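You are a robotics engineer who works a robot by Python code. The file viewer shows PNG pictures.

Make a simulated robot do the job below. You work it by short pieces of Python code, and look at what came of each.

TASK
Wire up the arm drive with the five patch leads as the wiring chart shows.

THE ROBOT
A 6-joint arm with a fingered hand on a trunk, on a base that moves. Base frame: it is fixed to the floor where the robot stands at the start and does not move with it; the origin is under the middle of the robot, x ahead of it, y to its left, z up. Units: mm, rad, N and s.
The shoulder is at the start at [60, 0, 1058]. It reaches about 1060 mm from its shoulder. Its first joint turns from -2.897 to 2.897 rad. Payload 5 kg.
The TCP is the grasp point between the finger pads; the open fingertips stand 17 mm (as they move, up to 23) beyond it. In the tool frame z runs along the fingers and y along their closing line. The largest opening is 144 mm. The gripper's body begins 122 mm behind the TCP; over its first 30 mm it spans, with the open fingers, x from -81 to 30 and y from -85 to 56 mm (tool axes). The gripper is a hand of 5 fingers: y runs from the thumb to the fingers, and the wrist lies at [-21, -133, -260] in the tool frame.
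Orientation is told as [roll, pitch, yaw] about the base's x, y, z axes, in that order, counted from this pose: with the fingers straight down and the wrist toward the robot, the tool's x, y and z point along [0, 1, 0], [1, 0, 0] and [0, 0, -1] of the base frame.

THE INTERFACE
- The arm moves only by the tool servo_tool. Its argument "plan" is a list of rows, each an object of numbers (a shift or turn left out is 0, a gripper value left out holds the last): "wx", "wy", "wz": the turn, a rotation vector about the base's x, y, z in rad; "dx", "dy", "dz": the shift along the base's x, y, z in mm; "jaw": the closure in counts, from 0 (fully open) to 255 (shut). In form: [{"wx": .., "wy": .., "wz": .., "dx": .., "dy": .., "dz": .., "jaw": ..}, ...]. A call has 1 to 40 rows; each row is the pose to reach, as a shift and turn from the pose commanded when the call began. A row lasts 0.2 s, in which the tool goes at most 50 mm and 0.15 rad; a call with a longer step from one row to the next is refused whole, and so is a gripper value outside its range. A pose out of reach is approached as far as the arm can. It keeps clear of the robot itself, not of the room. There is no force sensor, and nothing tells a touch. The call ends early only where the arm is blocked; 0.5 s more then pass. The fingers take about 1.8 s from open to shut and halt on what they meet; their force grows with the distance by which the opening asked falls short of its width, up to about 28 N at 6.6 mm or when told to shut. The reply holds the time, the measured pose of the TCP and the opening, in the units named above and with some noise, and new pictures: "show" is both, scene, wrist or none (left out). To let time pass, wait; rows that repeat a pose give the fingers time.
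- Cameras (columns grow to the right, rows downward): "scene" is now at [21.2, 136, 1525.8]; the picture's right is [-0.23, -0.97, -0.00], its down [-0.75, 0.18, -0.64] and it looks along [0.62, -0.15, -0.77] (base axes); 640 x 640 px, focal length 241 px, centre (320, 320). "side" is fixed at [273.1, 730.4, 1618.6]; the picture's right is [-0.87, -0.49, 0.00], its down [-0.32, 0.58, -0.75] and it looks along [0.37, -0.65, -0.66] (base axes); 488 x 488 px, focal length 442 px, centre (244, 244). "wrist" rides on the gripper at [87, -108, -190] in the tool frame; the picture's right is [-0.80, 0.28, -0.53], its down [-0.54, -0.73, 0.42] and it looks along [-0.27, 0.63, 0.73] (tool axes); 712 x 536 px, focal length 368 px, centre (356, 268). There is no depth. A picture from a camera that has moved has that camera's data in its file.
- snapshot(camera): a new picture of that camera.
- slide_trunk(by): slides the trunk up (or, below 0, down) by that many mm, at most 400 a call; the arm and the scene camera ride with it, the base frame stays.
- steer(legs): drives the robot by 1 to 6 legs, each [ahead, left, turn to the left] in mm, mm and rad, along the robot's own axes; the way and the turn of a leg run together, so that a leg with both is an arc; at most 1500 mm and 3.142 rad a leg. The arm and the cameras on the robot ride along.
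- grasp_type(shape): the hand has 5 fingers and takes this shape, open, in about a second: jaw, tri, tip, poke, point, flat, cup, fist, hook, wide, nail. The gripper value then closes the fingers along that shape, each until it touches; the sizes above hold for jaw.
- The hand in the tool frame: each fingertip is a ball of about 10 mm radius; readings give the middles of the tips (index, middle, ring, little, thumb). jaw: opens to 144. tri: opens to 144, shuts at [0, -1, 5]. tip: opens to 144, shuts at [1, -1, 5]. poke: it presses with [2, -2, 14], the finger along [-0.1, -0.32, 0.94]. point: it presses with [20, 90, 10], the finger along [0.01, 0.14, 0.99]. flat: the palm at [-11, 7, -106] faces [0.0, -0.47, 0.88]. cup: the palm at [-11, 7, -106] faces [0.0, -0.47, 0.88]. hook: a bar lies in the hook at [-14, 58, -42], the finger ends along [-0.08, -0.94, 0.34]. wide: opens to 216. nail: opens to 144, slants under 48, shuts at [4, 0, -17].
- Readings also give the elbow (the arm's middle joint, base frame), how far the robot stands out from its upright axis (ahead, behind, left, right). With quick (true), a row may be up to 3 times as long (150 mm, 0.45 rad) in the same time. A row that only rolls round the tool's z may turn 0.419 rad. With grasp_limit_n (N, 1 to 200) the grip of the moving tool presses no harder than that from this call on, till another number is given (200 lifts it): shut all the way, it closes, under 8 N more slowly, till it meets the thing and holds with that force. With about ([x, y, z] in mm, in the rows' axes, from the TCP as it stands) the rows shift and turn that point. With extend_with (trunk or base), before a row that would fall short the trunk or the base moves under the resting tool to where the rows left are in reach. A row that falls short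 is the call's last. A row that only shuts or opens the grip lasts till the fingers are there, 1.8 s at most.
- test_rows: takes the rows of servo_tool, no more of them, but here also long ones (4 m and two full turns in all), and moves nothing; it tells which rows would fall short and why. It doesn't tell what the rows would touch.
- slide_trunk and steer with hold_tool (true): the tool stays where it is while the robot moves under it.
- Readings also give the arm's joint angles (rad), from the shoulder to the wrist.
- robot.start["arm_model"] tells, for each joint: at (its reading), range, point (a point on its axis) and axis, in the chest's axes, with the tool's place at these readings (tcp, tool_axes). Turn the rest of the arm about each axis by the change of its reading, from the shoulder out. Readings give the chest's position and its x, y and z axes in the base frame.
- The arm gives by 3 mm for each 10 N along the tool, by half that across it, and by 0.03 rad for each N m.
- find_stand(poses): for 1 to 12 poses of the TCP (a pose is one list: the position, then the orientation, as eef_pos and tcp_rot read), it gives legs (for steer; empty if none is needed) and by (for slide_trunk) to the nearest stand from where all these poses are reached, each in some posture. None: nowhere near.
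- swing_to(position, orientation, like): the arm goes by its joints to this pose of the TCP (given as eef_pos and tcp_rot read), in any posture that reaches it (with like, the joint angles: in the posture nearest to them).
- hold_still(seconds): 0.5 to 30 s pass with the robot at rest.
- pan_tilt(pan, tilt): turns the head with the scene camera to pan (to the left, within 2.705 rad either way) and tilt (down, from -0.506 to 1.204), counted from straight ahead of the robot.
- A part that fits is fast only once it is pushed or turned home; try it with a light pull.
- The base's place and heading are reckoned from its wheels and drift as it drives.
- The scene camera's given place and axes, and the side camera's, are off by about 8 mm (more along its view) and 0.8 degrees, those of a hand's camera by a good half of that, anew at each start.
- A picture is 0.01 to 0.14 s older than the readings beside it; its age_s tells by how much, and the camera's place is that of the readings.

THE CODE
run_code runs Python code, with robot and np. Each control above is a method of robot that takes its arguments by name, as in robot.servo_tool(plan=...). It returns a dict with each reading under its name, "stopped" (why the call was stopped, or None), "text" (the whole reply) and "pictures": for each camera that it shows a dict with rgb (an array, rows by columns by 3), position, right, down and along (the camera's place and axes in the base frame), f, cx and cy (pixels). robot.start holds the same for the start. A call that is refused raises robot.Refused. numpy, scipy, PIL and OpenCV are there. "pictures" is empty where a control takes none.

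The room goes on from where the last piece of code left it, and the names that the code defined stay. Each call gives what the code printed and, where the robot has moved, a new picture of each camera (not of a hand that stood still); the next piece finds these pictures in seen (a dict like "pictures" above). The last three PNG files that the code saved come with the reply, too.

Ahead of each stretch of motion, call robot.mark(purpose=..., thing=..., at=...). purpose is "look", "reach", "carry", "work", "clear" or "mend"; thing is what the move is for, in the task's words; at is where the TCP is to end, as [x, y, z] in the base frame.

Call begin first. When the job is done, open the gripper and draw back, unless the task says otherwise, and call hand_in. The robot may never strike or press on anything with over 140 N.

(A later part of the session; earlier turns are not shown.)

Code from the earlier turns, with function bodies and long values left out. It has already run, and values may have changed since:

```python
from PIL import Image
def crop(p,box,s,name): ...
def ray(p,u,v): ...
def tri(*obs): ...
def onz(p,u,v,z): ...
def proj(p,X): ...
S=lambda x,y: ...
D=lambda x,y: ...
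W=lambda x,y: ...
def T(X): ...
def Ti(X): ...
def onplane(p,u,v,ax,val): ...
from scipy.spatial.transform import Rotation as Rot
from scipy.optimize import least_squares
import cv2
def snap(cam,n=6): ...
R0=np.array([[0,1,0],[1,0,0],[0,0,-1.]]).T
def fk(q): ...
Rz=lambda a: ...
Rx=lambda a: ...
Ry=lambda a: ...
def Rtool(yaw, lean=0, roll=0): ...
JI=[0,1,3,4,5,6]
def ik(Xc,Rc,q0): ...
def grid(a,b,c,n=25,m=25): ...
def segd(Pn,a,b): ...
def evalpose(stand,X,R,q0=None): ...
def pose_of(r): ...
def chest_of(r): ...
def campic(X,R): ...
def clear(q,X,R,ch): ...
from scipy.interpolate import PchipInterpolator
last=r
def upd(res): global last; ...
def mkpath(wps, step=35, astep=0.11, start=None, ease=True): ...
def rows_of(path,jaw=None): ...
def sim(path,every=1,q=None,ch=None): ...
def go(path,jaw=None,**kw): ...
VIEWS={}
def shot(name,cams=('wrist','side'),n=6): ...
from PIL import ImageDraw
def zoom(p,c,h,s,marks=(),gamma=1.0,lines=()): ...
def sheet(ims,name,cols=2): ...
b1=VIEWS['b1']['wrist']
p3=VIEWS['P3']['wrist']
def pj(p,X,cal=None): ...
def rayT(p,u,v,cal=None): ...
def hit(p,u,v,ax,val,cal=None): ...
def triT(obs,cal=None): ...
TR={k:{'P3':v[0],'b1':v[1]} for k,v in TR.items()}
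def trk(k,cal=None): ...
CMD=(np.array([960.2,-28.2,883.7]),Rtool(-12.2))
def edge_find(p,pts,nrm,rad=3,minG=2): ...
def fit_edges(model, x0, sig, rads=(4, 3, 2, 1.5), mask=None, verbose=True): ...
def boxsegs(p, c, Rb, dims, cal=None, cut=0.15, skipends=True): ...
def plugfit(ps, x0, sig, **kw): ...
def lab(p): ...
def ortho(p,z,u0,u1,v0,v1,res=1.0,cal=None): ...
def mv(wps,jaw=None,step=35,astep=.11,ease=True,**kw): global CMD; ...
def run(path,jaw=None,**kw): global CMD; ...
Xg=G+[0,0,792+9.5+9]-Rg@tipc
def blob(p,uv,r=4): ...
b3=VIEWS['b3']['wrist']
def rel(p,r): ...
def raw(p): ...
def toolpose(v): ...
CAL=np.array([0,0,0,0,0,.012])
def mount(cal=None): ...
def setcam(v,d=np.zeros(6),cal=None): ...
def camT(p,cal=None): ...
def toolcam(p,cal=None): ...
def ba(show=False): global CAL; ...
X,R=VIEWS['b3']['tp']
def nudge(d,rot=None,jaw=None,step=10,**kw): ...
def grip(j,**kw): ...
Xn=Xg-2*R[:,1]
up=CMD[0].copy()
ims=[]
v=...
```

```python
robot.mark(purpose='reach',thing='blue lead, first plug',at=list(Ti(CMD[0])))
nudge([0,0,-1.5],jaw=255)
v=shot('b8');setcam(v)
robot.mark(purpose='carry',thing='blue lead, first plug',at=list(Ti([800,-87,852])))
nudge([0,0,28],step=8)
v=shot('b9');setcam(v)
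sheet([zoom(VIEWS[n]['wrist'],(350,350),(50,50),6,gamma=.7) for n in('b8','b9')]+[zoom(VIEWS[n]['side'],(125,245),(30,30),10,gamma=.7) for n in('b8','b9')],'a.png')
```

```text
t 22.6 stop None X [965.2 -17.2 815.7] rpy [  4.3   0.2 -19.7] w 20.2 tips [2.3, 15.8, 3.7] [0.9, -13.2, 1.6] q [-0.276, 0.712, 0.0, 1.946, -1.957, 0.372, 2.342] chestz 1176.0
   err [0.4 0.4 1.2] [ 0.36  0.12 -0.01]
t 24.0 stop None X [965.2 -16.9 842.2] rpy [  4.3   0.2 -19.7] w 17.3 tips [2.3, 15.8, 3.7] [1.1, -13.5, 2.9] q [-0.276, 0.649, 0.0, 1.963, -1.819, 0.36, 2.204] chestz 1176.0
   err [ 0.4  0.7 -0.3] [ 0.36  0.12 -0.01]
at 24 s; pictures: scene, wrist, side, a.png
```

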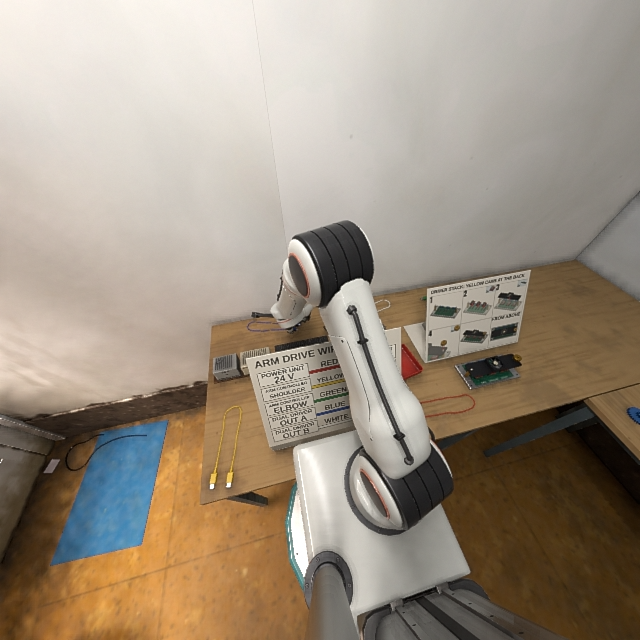

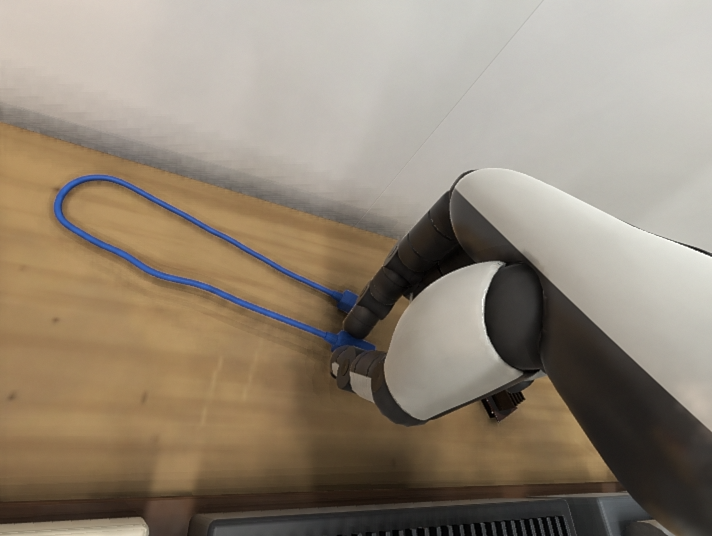

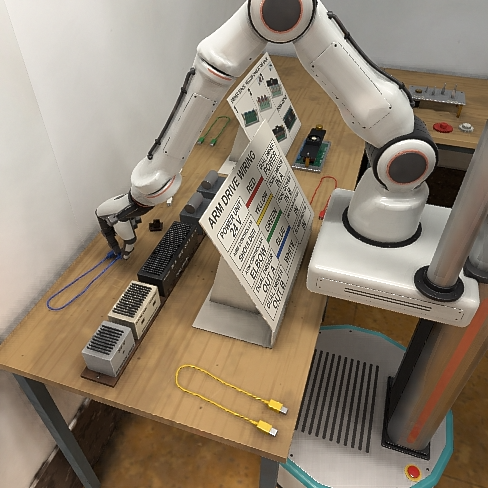

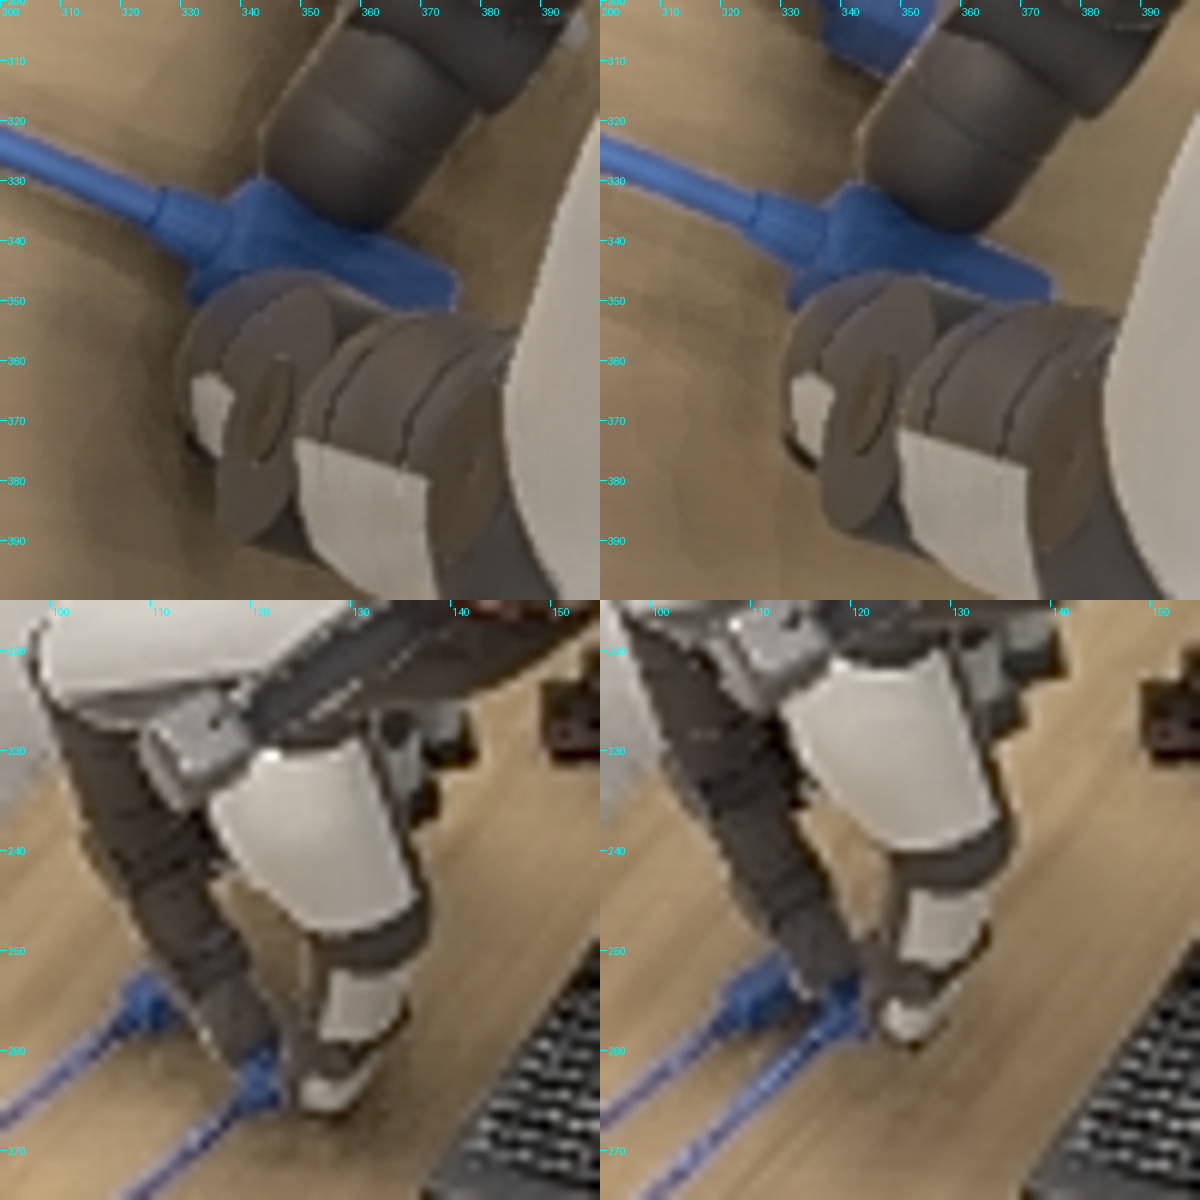

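```python
ZT=801.5
TIPOBS=[((0,24.8,6.3),(361.2,317.6)),((-0.5,75.2,5.5),(378.5,265)),((9.4,81.2,4.5),(372.5,252.8)),((-0.1,-82.7,3.3),(305.5,486)),((1.3,-80.9,2.3),(305.5,485.5))]
for n in ('b4','b8','b9'):
    for k in ('kF','kG'):
        p=VIEWS[n]['wrist'];TR[k][n]=blob(p,pj(p,trk(k)))[0]
def ba(show=False,zs_sig=1.0):
    global CAL
    names=sorted({n for k in TR for n in TR[k]})
    def f(x):
        c=x[:6];res=[c[:3]/[4,4,8],c[3:]/0.008];zs=[]
        for i,n in enumerate(names):
            d=x[6+6*i:12+6*i];setcam(VIEWS[n],d,c);res+= [d[:3]/.7,d[3:]/.001]
        for k in TR:
            X=trk(k)
            if k[0]=='k': zs.append(X[2])
            for n,uv in TR[k].items(): res.append((pj(VIEWS[n]['wrist'],X)-uv)/0.35)
        res.append((np.array(zs)-np.mean(zs))/.7);res.append([(np.mean(zs)-ZT)/zs_sig])
        for t,uv in TIPOBS: res.append((pj(toolcam(b3,c),t)-uv)/2)
        return np.concatenate(res)
    s=least_squares(f,np.r_[CAL,np.zeros(6*len(names))],x_scale=[1,1,1,.002,.002,.002]*(1+len(names)));f(s.x);CAL=s.x[:6]
    print('cal',s.x[:3],np.degrees(s.x[3:6]),'sd',np.sqrt(np.diag(np.linalg.inv(s.jac.T@s.jac)))[:6]*[1,1,1,57,57,57],'cost',round(s.cost,1),'tipres',s.fun[-10:]*2)
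    if show:
        for i,n in enumerate(names): print(n,s.x[6+6*i:9+6*i],np.degrees(s.x[9+6*i:12+6*i]))
        for k in TR:
            X=trk(k);print(k,X.round(1),[float(np.linalg.norm(pj(VIEWS[n]['wrist'],X)-uv).round(1)) for n,uv in TR[k].items()])
ba(True,1.5)
zt=np.mean([trk(k)[2] for k in TR if k[0]=='k']);ztop=trk('dFR')[2]
sd=VIEWS['b2']['side']
pairs=[(hit(b1,11,357,2,ztop),(137.7,274.2)),(trk('dBR'),(175,221.7)),(trk('m1FL')+[64,0,0],(180.3,214.2)),(trk('m2FL')+[64,0,0],(197,190.8)),
(hit(b1,329,357,2,zt+12)-[0,0,6],(154.2,200)),(hit(b1,143.2,323.4,2,zt+12)-[0,0,6],(125.3,260.8)),(hit(b1,43.1,529.6,2,zt),(211.8,271.3)),(trk('foot2'),(218.3,172.7))]
def pnp(p,pairs,sp=8,sr=.014):
    C0,M0=raw(p)
    def f(x):
        p['CM']=(C0+x[:3],Rot.from_rotvec(x[3:]).as_matrix()@M0)
        return np.r_[np.concatenate([(pj(p,X)-uv)/.7 for X,uv in pairs]),x[:3]/sp,x[3:]/sr]
    s=least_squares(f,np.zeros(6),x_scale=[1,1,1,.002,.002,.002],loss='soft_l1');print(s.x[:3],np.degrees(s.x[3:]),f(s.x)[:-6]*.7);return p['CM']
SIDE=pnp(sd,pairs,10)
print('c1TR',triT([(p3,80.3,238.6),(sd,265.7,120)]),'c2TL',triT([(p3,320,253),(sd,227,99.7)]))
c1=triT([(p3,80.3,238.6),(sd,265.7,120)])
print('c1TL',hit(sd,199,221,2,c1[2]),hit(sd,199,221,0,c1[0]),'foot',hit(sd,192.3,326.7,2,zt+2),hit(p3,104.6,323.2,2,zt+2))
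A=hit(sd,210,300.7,2,zt+4);print('rib',A,hit(sd,222.7,256.7,1,A[1]))
print('green',hit(b1,501,421,2,zt+6),hit(b1,502,446,2,zt+6))
```

```text
cal [ 0.96 -1.9  -8.15] [-0.03 -0.16  0.64] sd [0.74 1.08 1.35 0.17 0.1  0.12] cost 17.4 tipres [-1.32  0.99 -0.19  1.33 -1.54  0.74  0.91  1.37  0.72 -3.  ]
P3 [ 0.27 -0.1   0.3 ] [0.01 0.   0.02]
b1 [-0.52  0.13 -0.67] [ 0.01  0.   -0.05]
b2 [ 0.03 -0.22 -0.1 ] [-0.02 -0.    0.05]
b3 [-0.2   0.17  0.58] [ 0.   -0.   -0.03]
b4 [-0.34 -0.21 -0.01] [ 0.   -0.   -0.01]
b8 [0.4  0.16 0.11] [0.   0.   0.01]
b9 [0.35 0.08 0.19] [ 0. -0. -0.]
b1tip [1005.1  -57.6  806.5] [0.0, 0.2, 0.5, 0.3]
b2tip [959.6 -42.7 805.5] [0.1, 0.1]
w1tip [1012.4 -264.3  805.9] [0.0, 0.0]
w2tip [ 966.5 -276.1  805.1] [0.1, 0.2]
kA [1023.8 -102.3  798.9] [0.0, 0.1, 0.1]
kB [1026.2 -218.3  799.6] [0.1, 0.1]
kC [1089.  -230.4  799.9] [0.1, 0.1]
kD [ 985.7 -269.5  799.8] [0.0, 0.0]
kE [1058.6 -349.9  799.8] [0.1, 0.1]
dBR [ 877.6 -147.7  868.2] [0.1, 0.2]
dFR [ 814.3 -148.5  869.4] [0.2, 0.2]
m1FL [ 813.3 -181.1  871.3] [0.0, 0.1]
m1FR [ 814.2 -268.2  872.1] [0.2, 0.2]
m1BR [ 878.7 -268.2  868.8] [0.3, 0.4]
m2FL [ 814.  -300.7  871.8] [0.3, 0.4]
m2FR [ 815.5 -386.1  872.2] [0.3, 0.4]
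m2BR [ 880.2 -387.9  868. ] [0.1, 0.1]
bFR [ 812.6 -414.5  807.2] [0.2, 0.3]
foot2 [ 894.3 -502.8  800.4] [0.1, 0.1]
kF [932.4  94.9 799.7] [0.1, 0.2, 0.3, 0.3, 0.2, 0.0]
kG [970.2 148.4 799.8] [0.2, 0.1, 0.2, 0.2, 0.0]
[ 3.17  2.   -1.67] [0.38 0.31 0.4 ] [ 0.16 -0.34 -0.04 -0.38 -0.09 -1.05  0.22 -1.81  0.36  1.25  0.54  0.9
 -7.77  7.98 -0.4   0.06]
c1TR [ 681.74 -306.55 1117.57] c2TL [ 855.39 -501.77 1061.93]
c1TL [ 681.76  108.93 1117.57] [ 681.74  108.98 1117.61] foot [718.65 113.46 801.64] [ 721.47 -307.01  801.64]
rib [708.65  30.04 803.64] [671.13  30.04 961.32]
green [1030.1  -688.36  805.64] [ 982.91 -686.69  805.64]
at 24 s; pictures: none, as the robot has not moved
```

```python
OBS={'chart1':grid((683,110,1120),(683,-308,1120),(530,110,855),50,35),
     'rib1':grid((710,30,800),(710,-228,800),(652,30,1045),30,30),
     'chart2':grid((850,-500,1072),(850,-900,1072),(712,-500,803),50,35),
     'wall':grid((1100,400,790),(1100,-1100,790),(1100,400,1500),100,50)}
def ikT(X,R,q0,ch=None):
    ch=chest_of(last) if ch is None else ch
    return ik(ch[1].T@(np.array(X,float)-ch[0]),ch[1].T@R,q0)
def fkT(q,ch=None):
    c,Rb=chest_of(last) if ch is None else ch;p,R,_=fk(q);return Rb@p[-1]+c,Rb@R
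def jpath(qs,n=None,target=None):
    # rows along a joint-space spline, corrected to start at CMD (and end at target)
    qs=np.array(qs);s=np.r_[0,np.cumsum(np.abs(np.diff(qs,axis=0)*[3,3,0,2,1,1,1]).max(1))];f=PchipInterpolator(s,qs) if len(s)>2 else (lambda t:qs[0]+np.outer(t/s[-1],qs[1]-qs[0]))
    n=n or 6
    while True:
        t=np.linspace(0,1,n+1);t=t-0.33*np.sin(2*np.pi*t)/(2*np.pi);Q=f(np.clip(t*s[-1],0,s[-1]));ps=[fkT(q) for q in Q]
        Xs=np.array([p[0] for p in ps]);Rs=Rot.from_matrix(np.array([p[1] for p in ps]))
        if np.linalg.norm(np.diff(Xs,axis=0),axis=1).max()<42 and (Rs[1:]*Rs[:-1].inv()).magnitude().max()<0.135 and np.abs(np.diff(Q,axis=0)).max()<.17: break
        n+=1
    d0=CMD[0]-Xs[0];r0=Rot.from_matrix(CMD[1]@ps[0][1].T).as_rotvec()
    ps=[(X+d0*(1-a),Rot.from_rotvec(r0*(1-a)).as_matrix()@R) for (X,R),a in zip(ps,t)]
    return (CMD,ps[1:]),Q[1:]
def showj(path,Q,every=2):
    for i,((X,R),q) in enumerate(zip(path[1],Q)):
        if i%every==0 or i==len(Q)-1: print(i,X.round(),Rot.from_matrix(R@R0.T).as_euler('xyz',degrees=True).round(),q[JI],clear(q,X,R,chest_of(last)))
q0=np.array(last['joint angles'])
L1=(np.array([893,-40,930.]),Rtool(88,-30))
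q1,e=ikT(*L1,[0,.5,0,2,-1.8,-.8,.8]);print(q1,e)
qm,e=ikT([965,-25,905],Rtool(5,0),q0);print(qm,e)
qm=(q0*.7+q1*.3);qm[1]-=.12
path,Q=jpath([q0,qm,q1]);showj(path,Q)
print(robot.test_rows(plan=rows_of(path))['text'])
```

```text
[ 0.06  0.37  0.    2.21 -1.44 -0.76  0.26] 5.595541799984612e-13
[-0.18  0.5   0.    2.   -1.49  0.07  1.54] 4.98756774401105e-12
0 [965. -17. 854.] [  3.  -0. -16.] [-0.27  0.62  1.97 -1.81  0.32  2.14] {'chart1': (120, 145, 212)}
2 [966. -18. 879.] [ 2. -0. -9.] [-0.24  0.56  1.99 -1.78  0.24  2.01] {}
4 [964. -20. 906.] [-0. -1.  1.] [-0.21  0.49  2.01 -1.75  0.15  1.84] {}
6 [955. -25. 920.] [-4. -1. 13.] [-0.18  0.45  2.04 -1.71  0.03  1.63] {}
8 [938. -33. 919.] [-7.  1. 27.] [-0.13  0.42  2.07 -1.66 -0.11  1.39] {'chart1': (143, 147, 113)}
10 [924. -39. 920.] [-11.   1.  41.] [-0.09  0.4   2.1  -1.61 -0.26  1.13] {'chart1': (138, 140, 87), 'rib1': (208, 207, 123)}
12 [913. -43. 921.] [-15.   1.  55.] [-0.05  0.39  2.13 -1.56 -0.41  0.88] {'chart1': (131, 132, 70), 'rib1': (201, 198, 99)}
14 [905. -44. 923.] [-19.   0.  67.] [-0.01  0.38  2.16 -1.52 -0.53  0.66] {'chart1': (123, 124, 63), 'rib1': (193, 189, 83)}
16 [899. -43. 926.] [-24.   0.  77.] [ 0.02  0.37  2.18 -1.48 -0.64  0.48] {'chart1': (115, 116, 62), 'rib1': (185, 181, 73)}
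18 [895. -41. 928.] [-28.  -0.  85.] [ 0.05  0.37  2.2  -1.45 -0.72  0.33] {'chart1': (108, 108, 64), 'rib1': (178, 173, 68)}
19 [893. -40. 930.] [-30.  -0.  88.] [ 0.06  0.37  2.21 -1.44 -0.76  0.26] {'chart1': (104, 105, 66), 'rib1': (174, 169, 67)}
every row is in reach
fingertips at the last pose, as now bent (base frame): [[883.0, 148.0, 926.0], [855.0, 125.0, 1008.0], [870.0, 124.0, 1028.0], [883.0, 124.0, 1043.0], [888.0, 119.0, 927.0]]
at 24 s; pictures: scene, wrist, side
```

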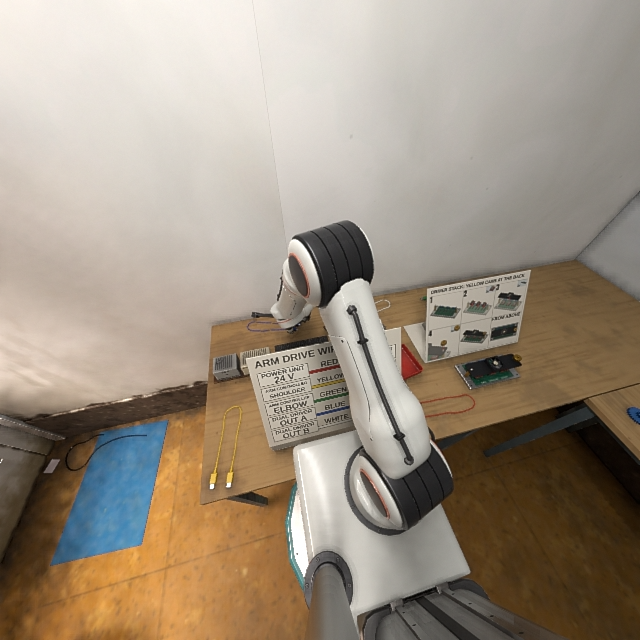

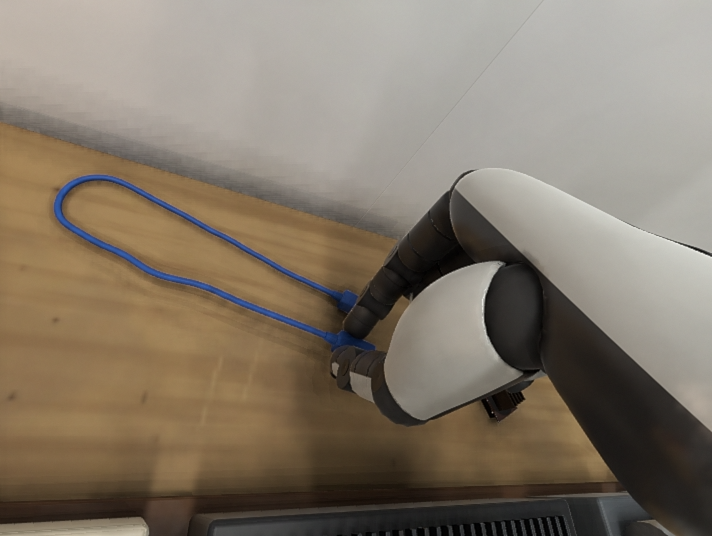

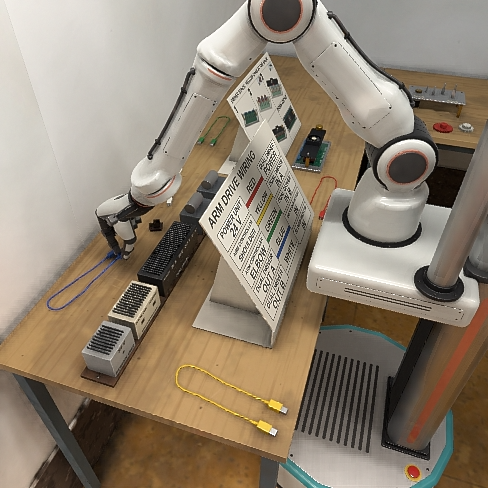

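```python
L1=(np.array([903,-40,928.]),Rtool(88,-32))
q1,e=ikT(*L1,q1);qm=(q0*.7+q1*.3);qm[1]-=.12
path,Q=jpath([q0,qm,q1]);run(path)
v=shot('L1',('wrist','side','scene'),10);setcam(v)
zoom(v['wrist'],(200,330),(200,206),3.2,gamma=.6).save('a.png')
zoom(v['side'],(150,240),(110,110),5,gamma=.7).save('b.png')
```

```text
t 29.0 stop None X [904.7 -38.3 928.3] rpy [-31.6   0.1  87.9] w 17.0 tips [1.2, 16.2, 4.3] [1.4, -12.4, 3.0] q [0.054, 0.393, 0.0, 2.194, -1.386, -0.754, 0.201] chestz 1176.0
   err [1.7 1.7 0.3] [-0.1   0.38 -0.11]
at 29 s; pictures: scene, wrist, side, a.png, b.png
```

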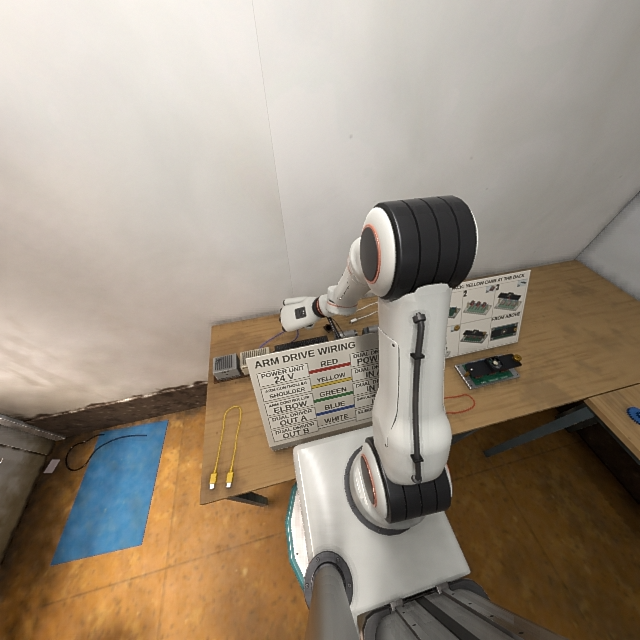

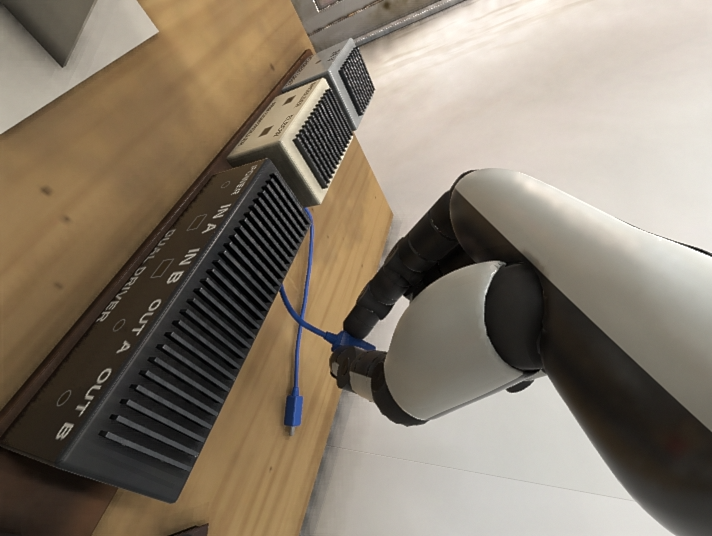

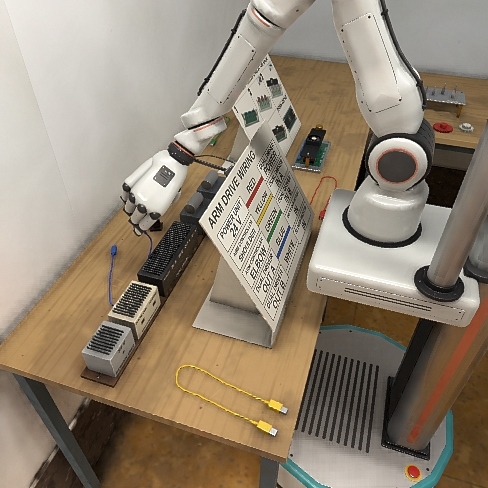

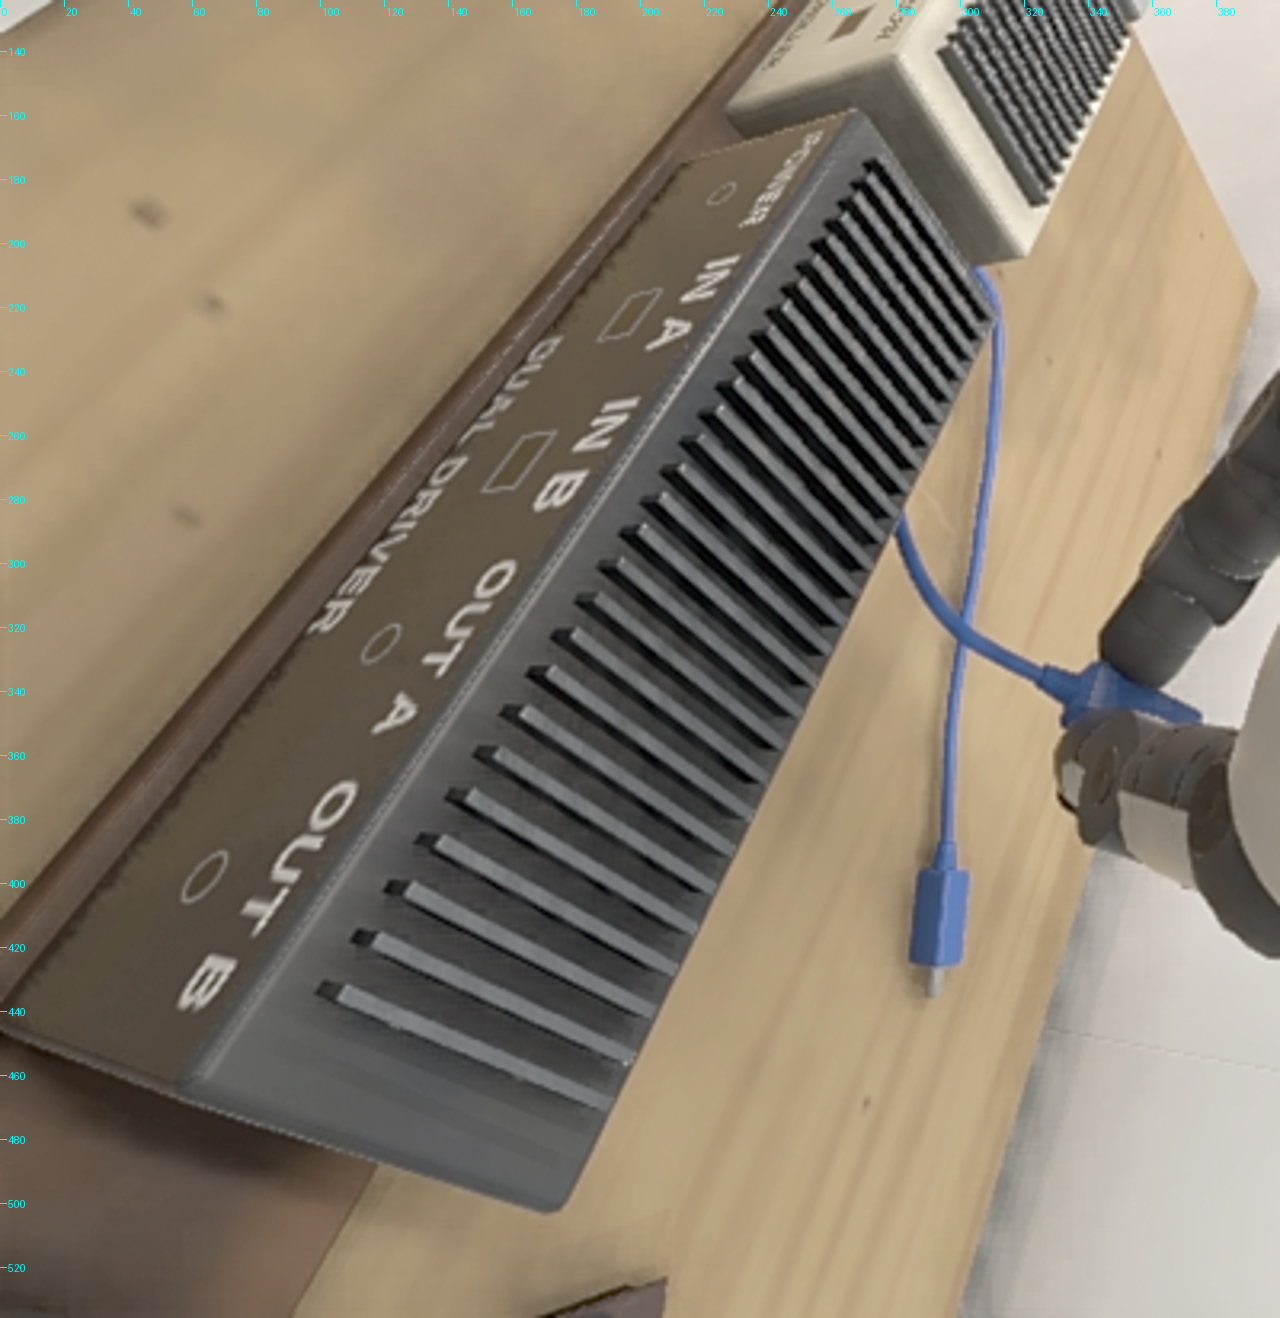

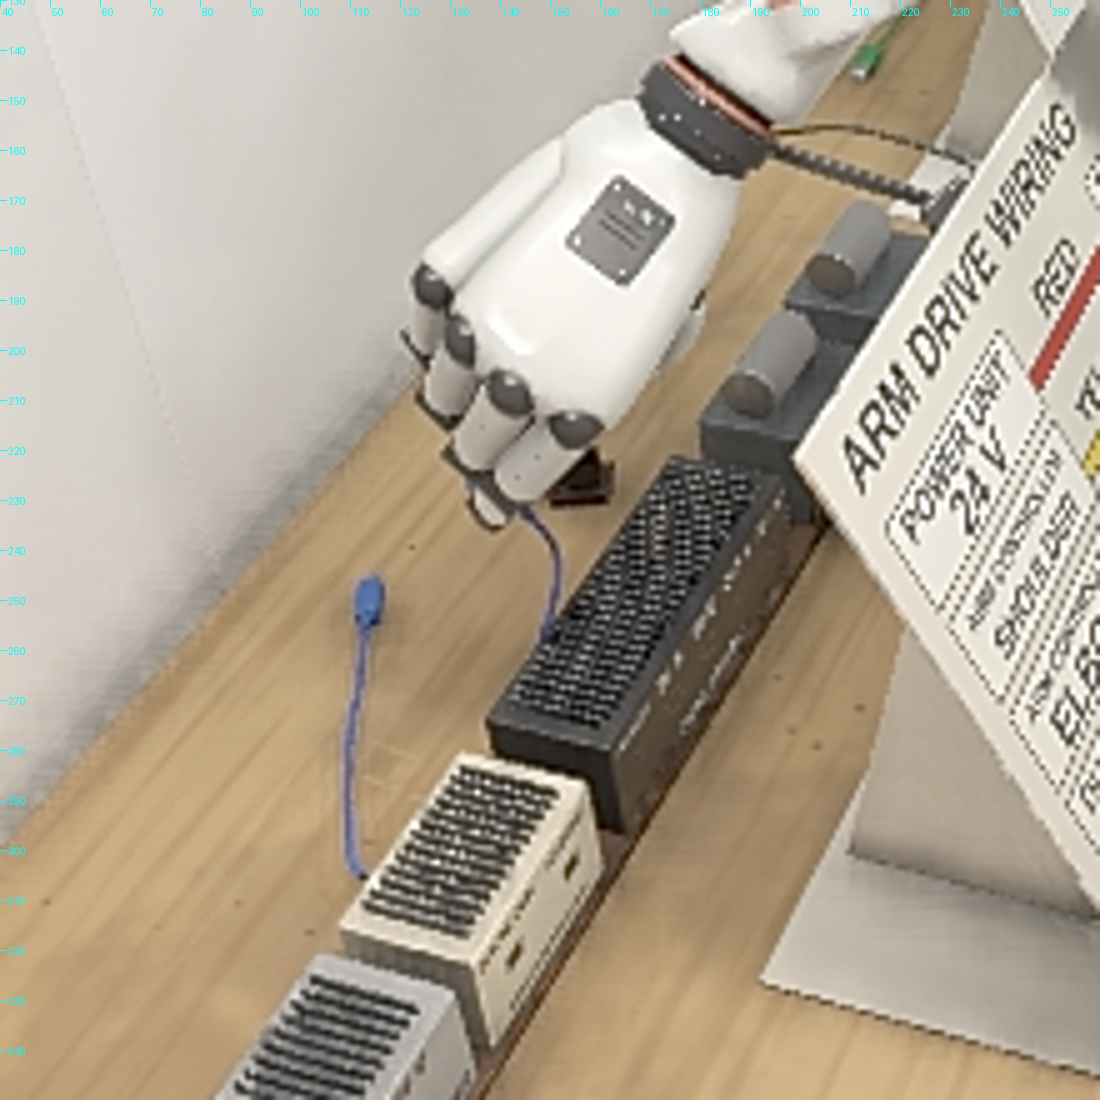

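```python
l1=VIEWS['L1']['wrist']
TR['kH']={'b1':(43.1,529.6),'L1':(46,190.6)};TR['kI']={'b1':(60.9,510),'L1':(66.5,219)};TR['kJ']={'b1':(107.8,492.8),'L1':(58.5,285.5)}
for k in('kA','kF','kG'): print(k,pj(l1,trk(k)),blob(l1,pj(l1,trk(k)),5));TR[k]['L1']=blob(l1,pj(l1,trk(k)),5)[0]
for k in('kH','kI','kJ'):
    for n in TR[k]: TR[k][n]=blob(VIEWS[n]['wrist'],TR[k][n],2)[0]
print(TR['kH'],TR['kI'],TR['kJ'])
ba(True,1.5)
zoom(l1,(300,120),(90,90),7,gamma=.8).save('a.png')
zoom(l1,(90,400),(90,90),7,gamma=.5).save('b.png')
zoom(l1,(90,70),(90,70),5,gamma=.8).save('c.png')
```

```text
kA [269.87 471.69] ((np.float64(270.8933215745209), np.float64(468.7508573527254)), np.float64(0.13797673872510696))
kF [296.26 248.57] ((np.float64(292.1087681612618), np.float64(246.37970251462772)), np.float64(1.3925487061090411))
kG [327.88 238.22] ((np.float64(327.9264245088164), np.float64(236.8814742254403)), np.float64(0.06697202047055573))
{'b1': (np.float64(43.41709198771714), np.float64(530.0559992989178)), 'L1': (np.float64(45.58975904704643), np.float64(191.2005839592993))} {'b1': (np.float64(60.39114214782886), np.float64(510.6727467375303)), 'L1': (np.float64(66.7608947074493), np.float64(219.02749711403243))} {'b1': (np.float64(107.49656925223105), np.float64(493.1135314467143)), 'L1': (np.float64(58.47652097433333), np.float64(285.7955954635602))}
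cal [  0.12  -1.68 -10.26] [-0.01 -0.01  0.66] sd [0.64 0.83 0.93 0.14 0.07 0.11] cost 68.8 tipres [-1.06  0.4  -0.21  1.19 -1.52  0.69  2.21 -1.22  2.02 -5.53]
L1 [ 0.47 -1.    0.88] [ 0.05 -0.01 -0.02]
P3 [-0.27 -0.09  0.16] [0.01 0.04 0.03]
b1 [-0.2   0.48 -1.57] [ 0.01 -0.   -0.03]
b2 [0.   0.   0.06] [-0.02 -0.01  0.08]
b3 [-0.21  0.29  0.51] [ 0.   -0.   -0.03]
b4 [-0.37 -0.16  0.1 ] [ 0.    0.   -0.01]
b8 [0.29 0.25 0.14] [ 0. -0. -0.]
b9 [0.29 0.22 0.2 ] [ 0.   -0.   -0.01]
b1tip [1004.7  -57.3  806.7] [0.1, 0.4, 0.6, 0.2]
b2tip [959.5 -42.1 805. ] [0.1, 0.1]
w1tip [1012.3 -264.3  805.6] [0.0, 0.0]
w2tip [ 966.2 -276.   804.8] [0.1, 0.2]
kA [1023.2 -102.   799.7] [0.3, 0.1, 0.3, 0.6]
kB [1026.1 -218.1  799.3] [0.1, 0.1]
kC [1089.1 -230.3  799.6] [0.1, 0.1]
kD [ 985.4 -269.4  799.5] [0.0, 0.0]
kE [1058.5 -350.   799.8] [0.1, 0.1]
dBR [ 877.2 -147.1  867.8] [0.1, 0.2]
dFR [ 813.7 -147.9  868.9] [0.2, 0.2]
m1FL [ 812.7 -180.5  870.8] [0.0, 0.0]
m1FR [ 813.5 -267.8  871.7] [0.2, 0.2]
m1BR [ 878.2 -267.8  868.5] [0.3, 0.4]
m2FL [ 813.3 -300.4  871.4] [0.3, 0.4]
m2FR [ 814.8 -386.   871.9] [0.3, 0.4]
m2BR [ 879.6 -387.8  867.8] [0.1, 0.1]
bFR [ 811.8 -414.6  806.8] [0.2, 0.3]
foot2 [ 893.6 -503.2  800.3] [0.1, 0.1]
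kF [932.5  96.5 794.7] [0.8, 0.4, 0.7, 0.5, 0.4, 0.4, 1.2]
kG [969.3 149.4 800.9] [0.2, 0.4, 0.4, 0.2, 0.3, 0.5]
kH [750.1 -33.9 799.3] [0.1, 0.1]
kI [766.9 -39.1 800.2] [0.0, 0.0]
kJ [788.3 -71.9 799.8] [0.1, 0.2]
at 29 s; pictures: a.png, b.png, c.png
```

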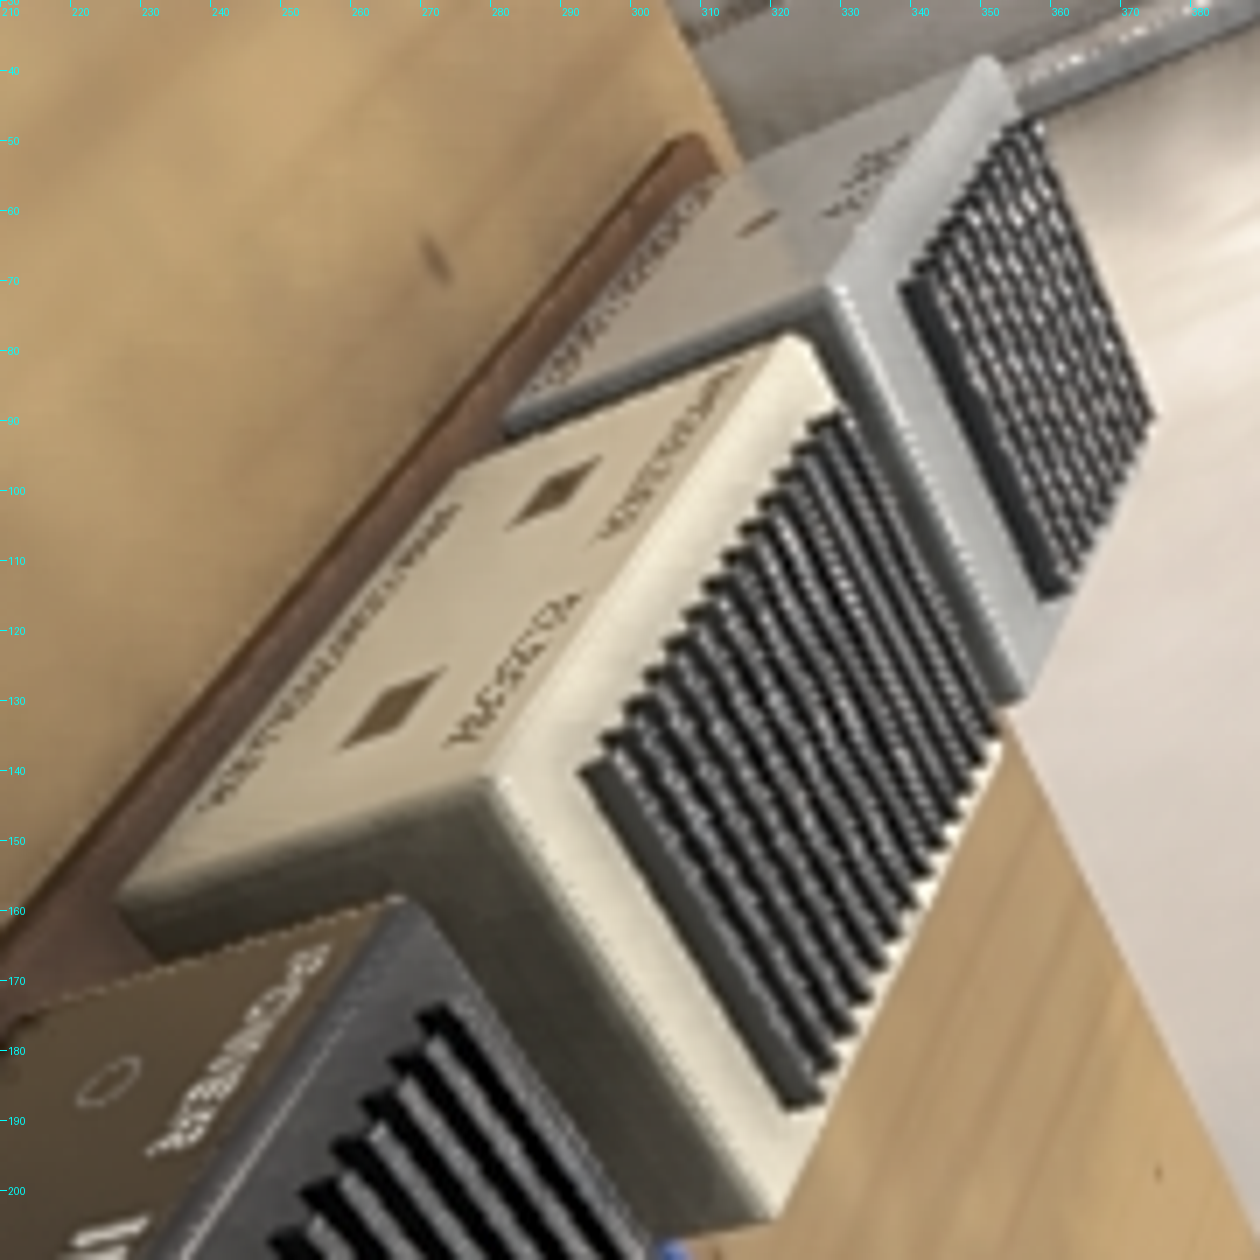

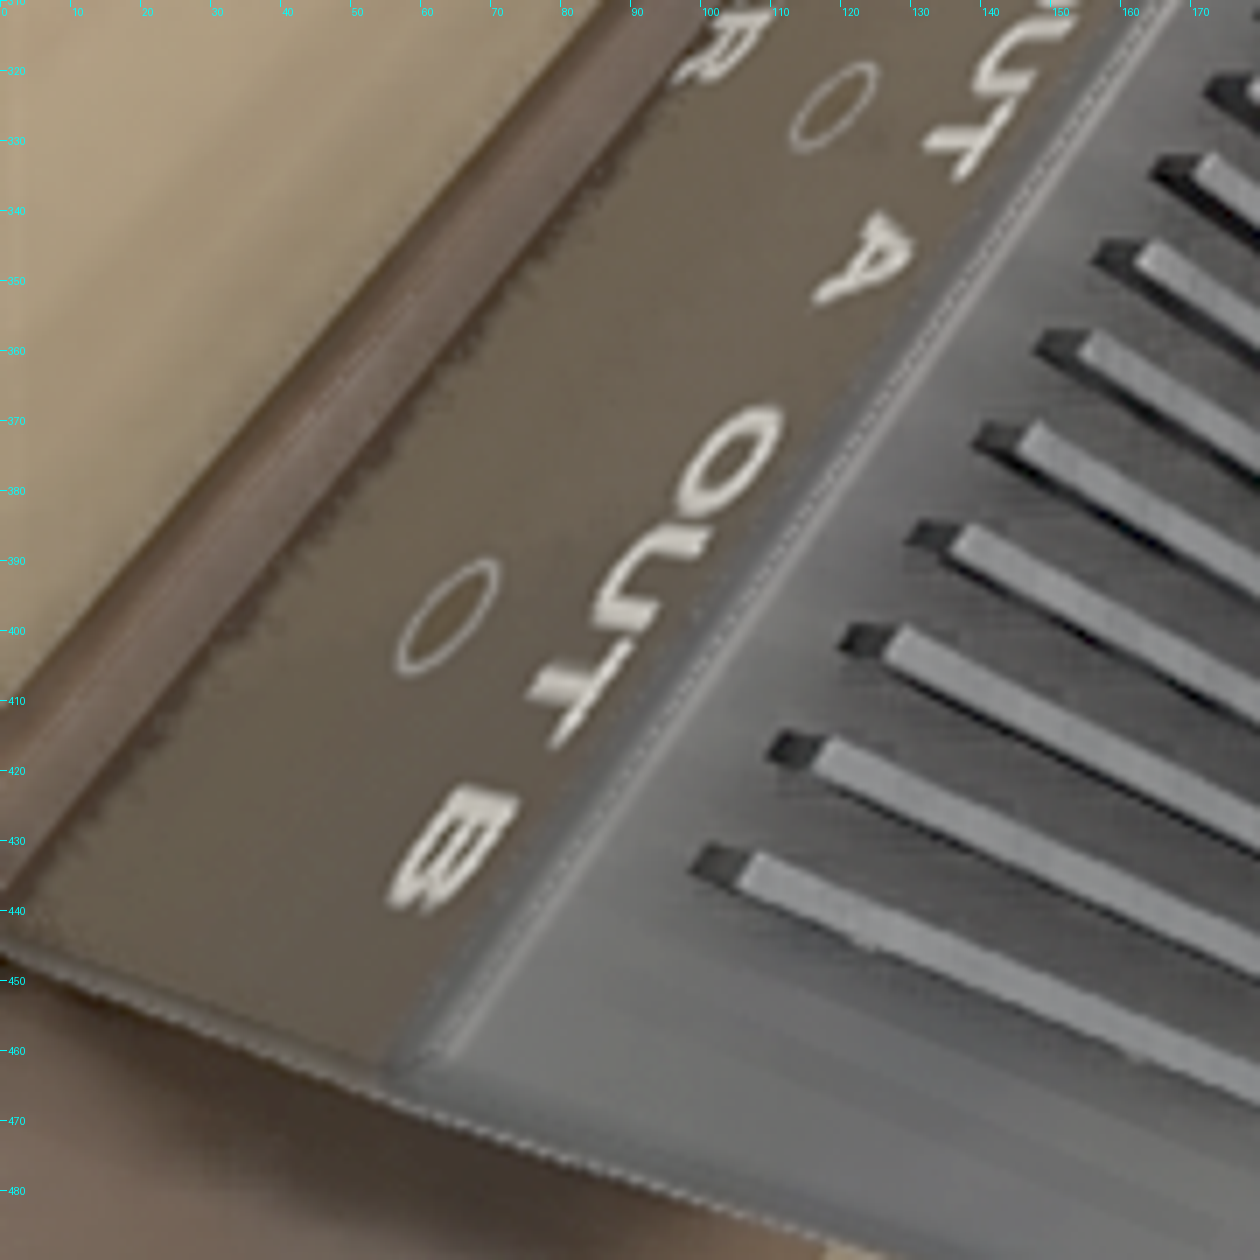

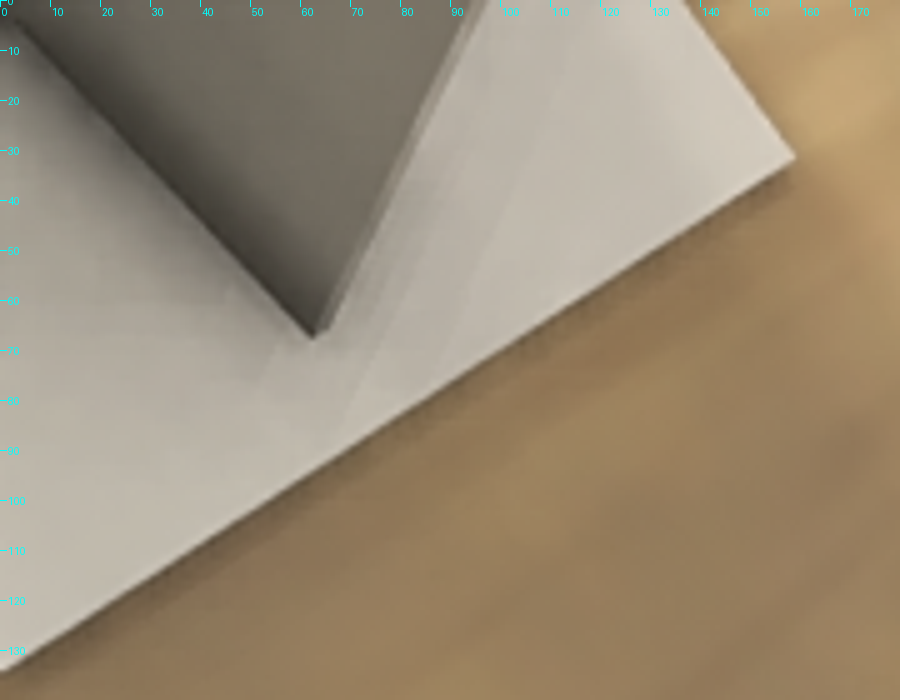

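```python
del TR['kF']['L1']
for k in('dBR','dFR','m1FL','m1FR','m1BR','m2FL','m2FR','m2BR','bFR'): TR.pop(k)
TR['sB']={'L1':(448/7,310+617/7),'P3':(27,201)}
ba(False,1.5)
for uF in(812,813,814):
    print(uF,'ring',hit(l1,64,398.1,0,uF),hit(l1,119.2,325.3,0,uF),'bottom',hit(l1,150/7,310+720/7,0,uF),'top flat',hit(l1,560/7,310+800/7,0,uF))
print(trk('sB'))
def face(p,u,v0,v1,z0,z1,res=.25):
    Z,V=np.meshgrid(np.arange(z1,z0,-res),np.arange(v1,v0,-res),indexing='ij')
    q=pj(p,np.stack([np.full_like(Z,u,dtype=float),V,Z],-1)).astype(np.float32)-.5
    a=cv2.remap(p['rgb'],q[...,0],q[...,1],cv2.INTER_CUBIC);im=Image.fromarray((255*(a/255.)**.6).astype(np.uint8));d=ImageDraw.Draw(im)
    for v in range(int(np.ceil(v0/10))*10,int(v1),10): d.line([((v1-v)/res,0),((v1-v)/res,6)],fill=(0,255,255));d.text(((v1-v)/res+2,6),str(v),fill=(0,255,255))
    for z in range(int(np.ceil(z0/10))*10,int(z1),10): d.line([(0,(z1-z)/res),(6,(z1-z)/res)],fill=(0,255,255));d.text((8,(z1-z)/res-5),str(z),fill=(0,255,255))
    return im
sheet([face(l1,813,-160,70,795,880,.2),face(l1,813,65,295,795,880,.2),face(p3,813,-400,-100,795,880,.26)],'a.png',cols=1)
setcam(VIEWS['b1t'])
sheet([Image.fromarray(ortho(b1,868,795,895,-400,70,.35)),Image.fromarray(ortho(l1,868,795,895,-170,300,.35)),Image.fromarray(ortho(p3,868,795,895,-400,70,.35))],'b.png',cols=1)
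```

```text
cal [ 0.51 -1.69 -9.45] [ 0.02 -0.14  0.58] sd [0.62 0.72 0.91 0.12 0.07 0.11] cost 14.7 tipres [-0.88  0.74  0.14  1.39 -1.17  0.84  1.75 -0.18  1.57 -4.52]
812 ring [ 812.   -123.62  840.43] [812.   -83.21 839.8 ] bottom [ 812.   -133.65  812.58] top flat [ 812.   -132.48  867.92]
813 ring [ 813.   -123.38  838.16] [813.   -82.53 837.53] bottom [ 813.   -133.52  810.01] top flat [ 813.   -132.34  865.95]
814 ring [ 814.   -123.14  835.9 ] [814.   -81.86 835.26] bottom [ 814.   -133.39  807.44] top flat [ 814.   -132.2   863.98]
[ 811.29 -123.81  842.11]
at 29 s; pictures: a.png, b.png
```

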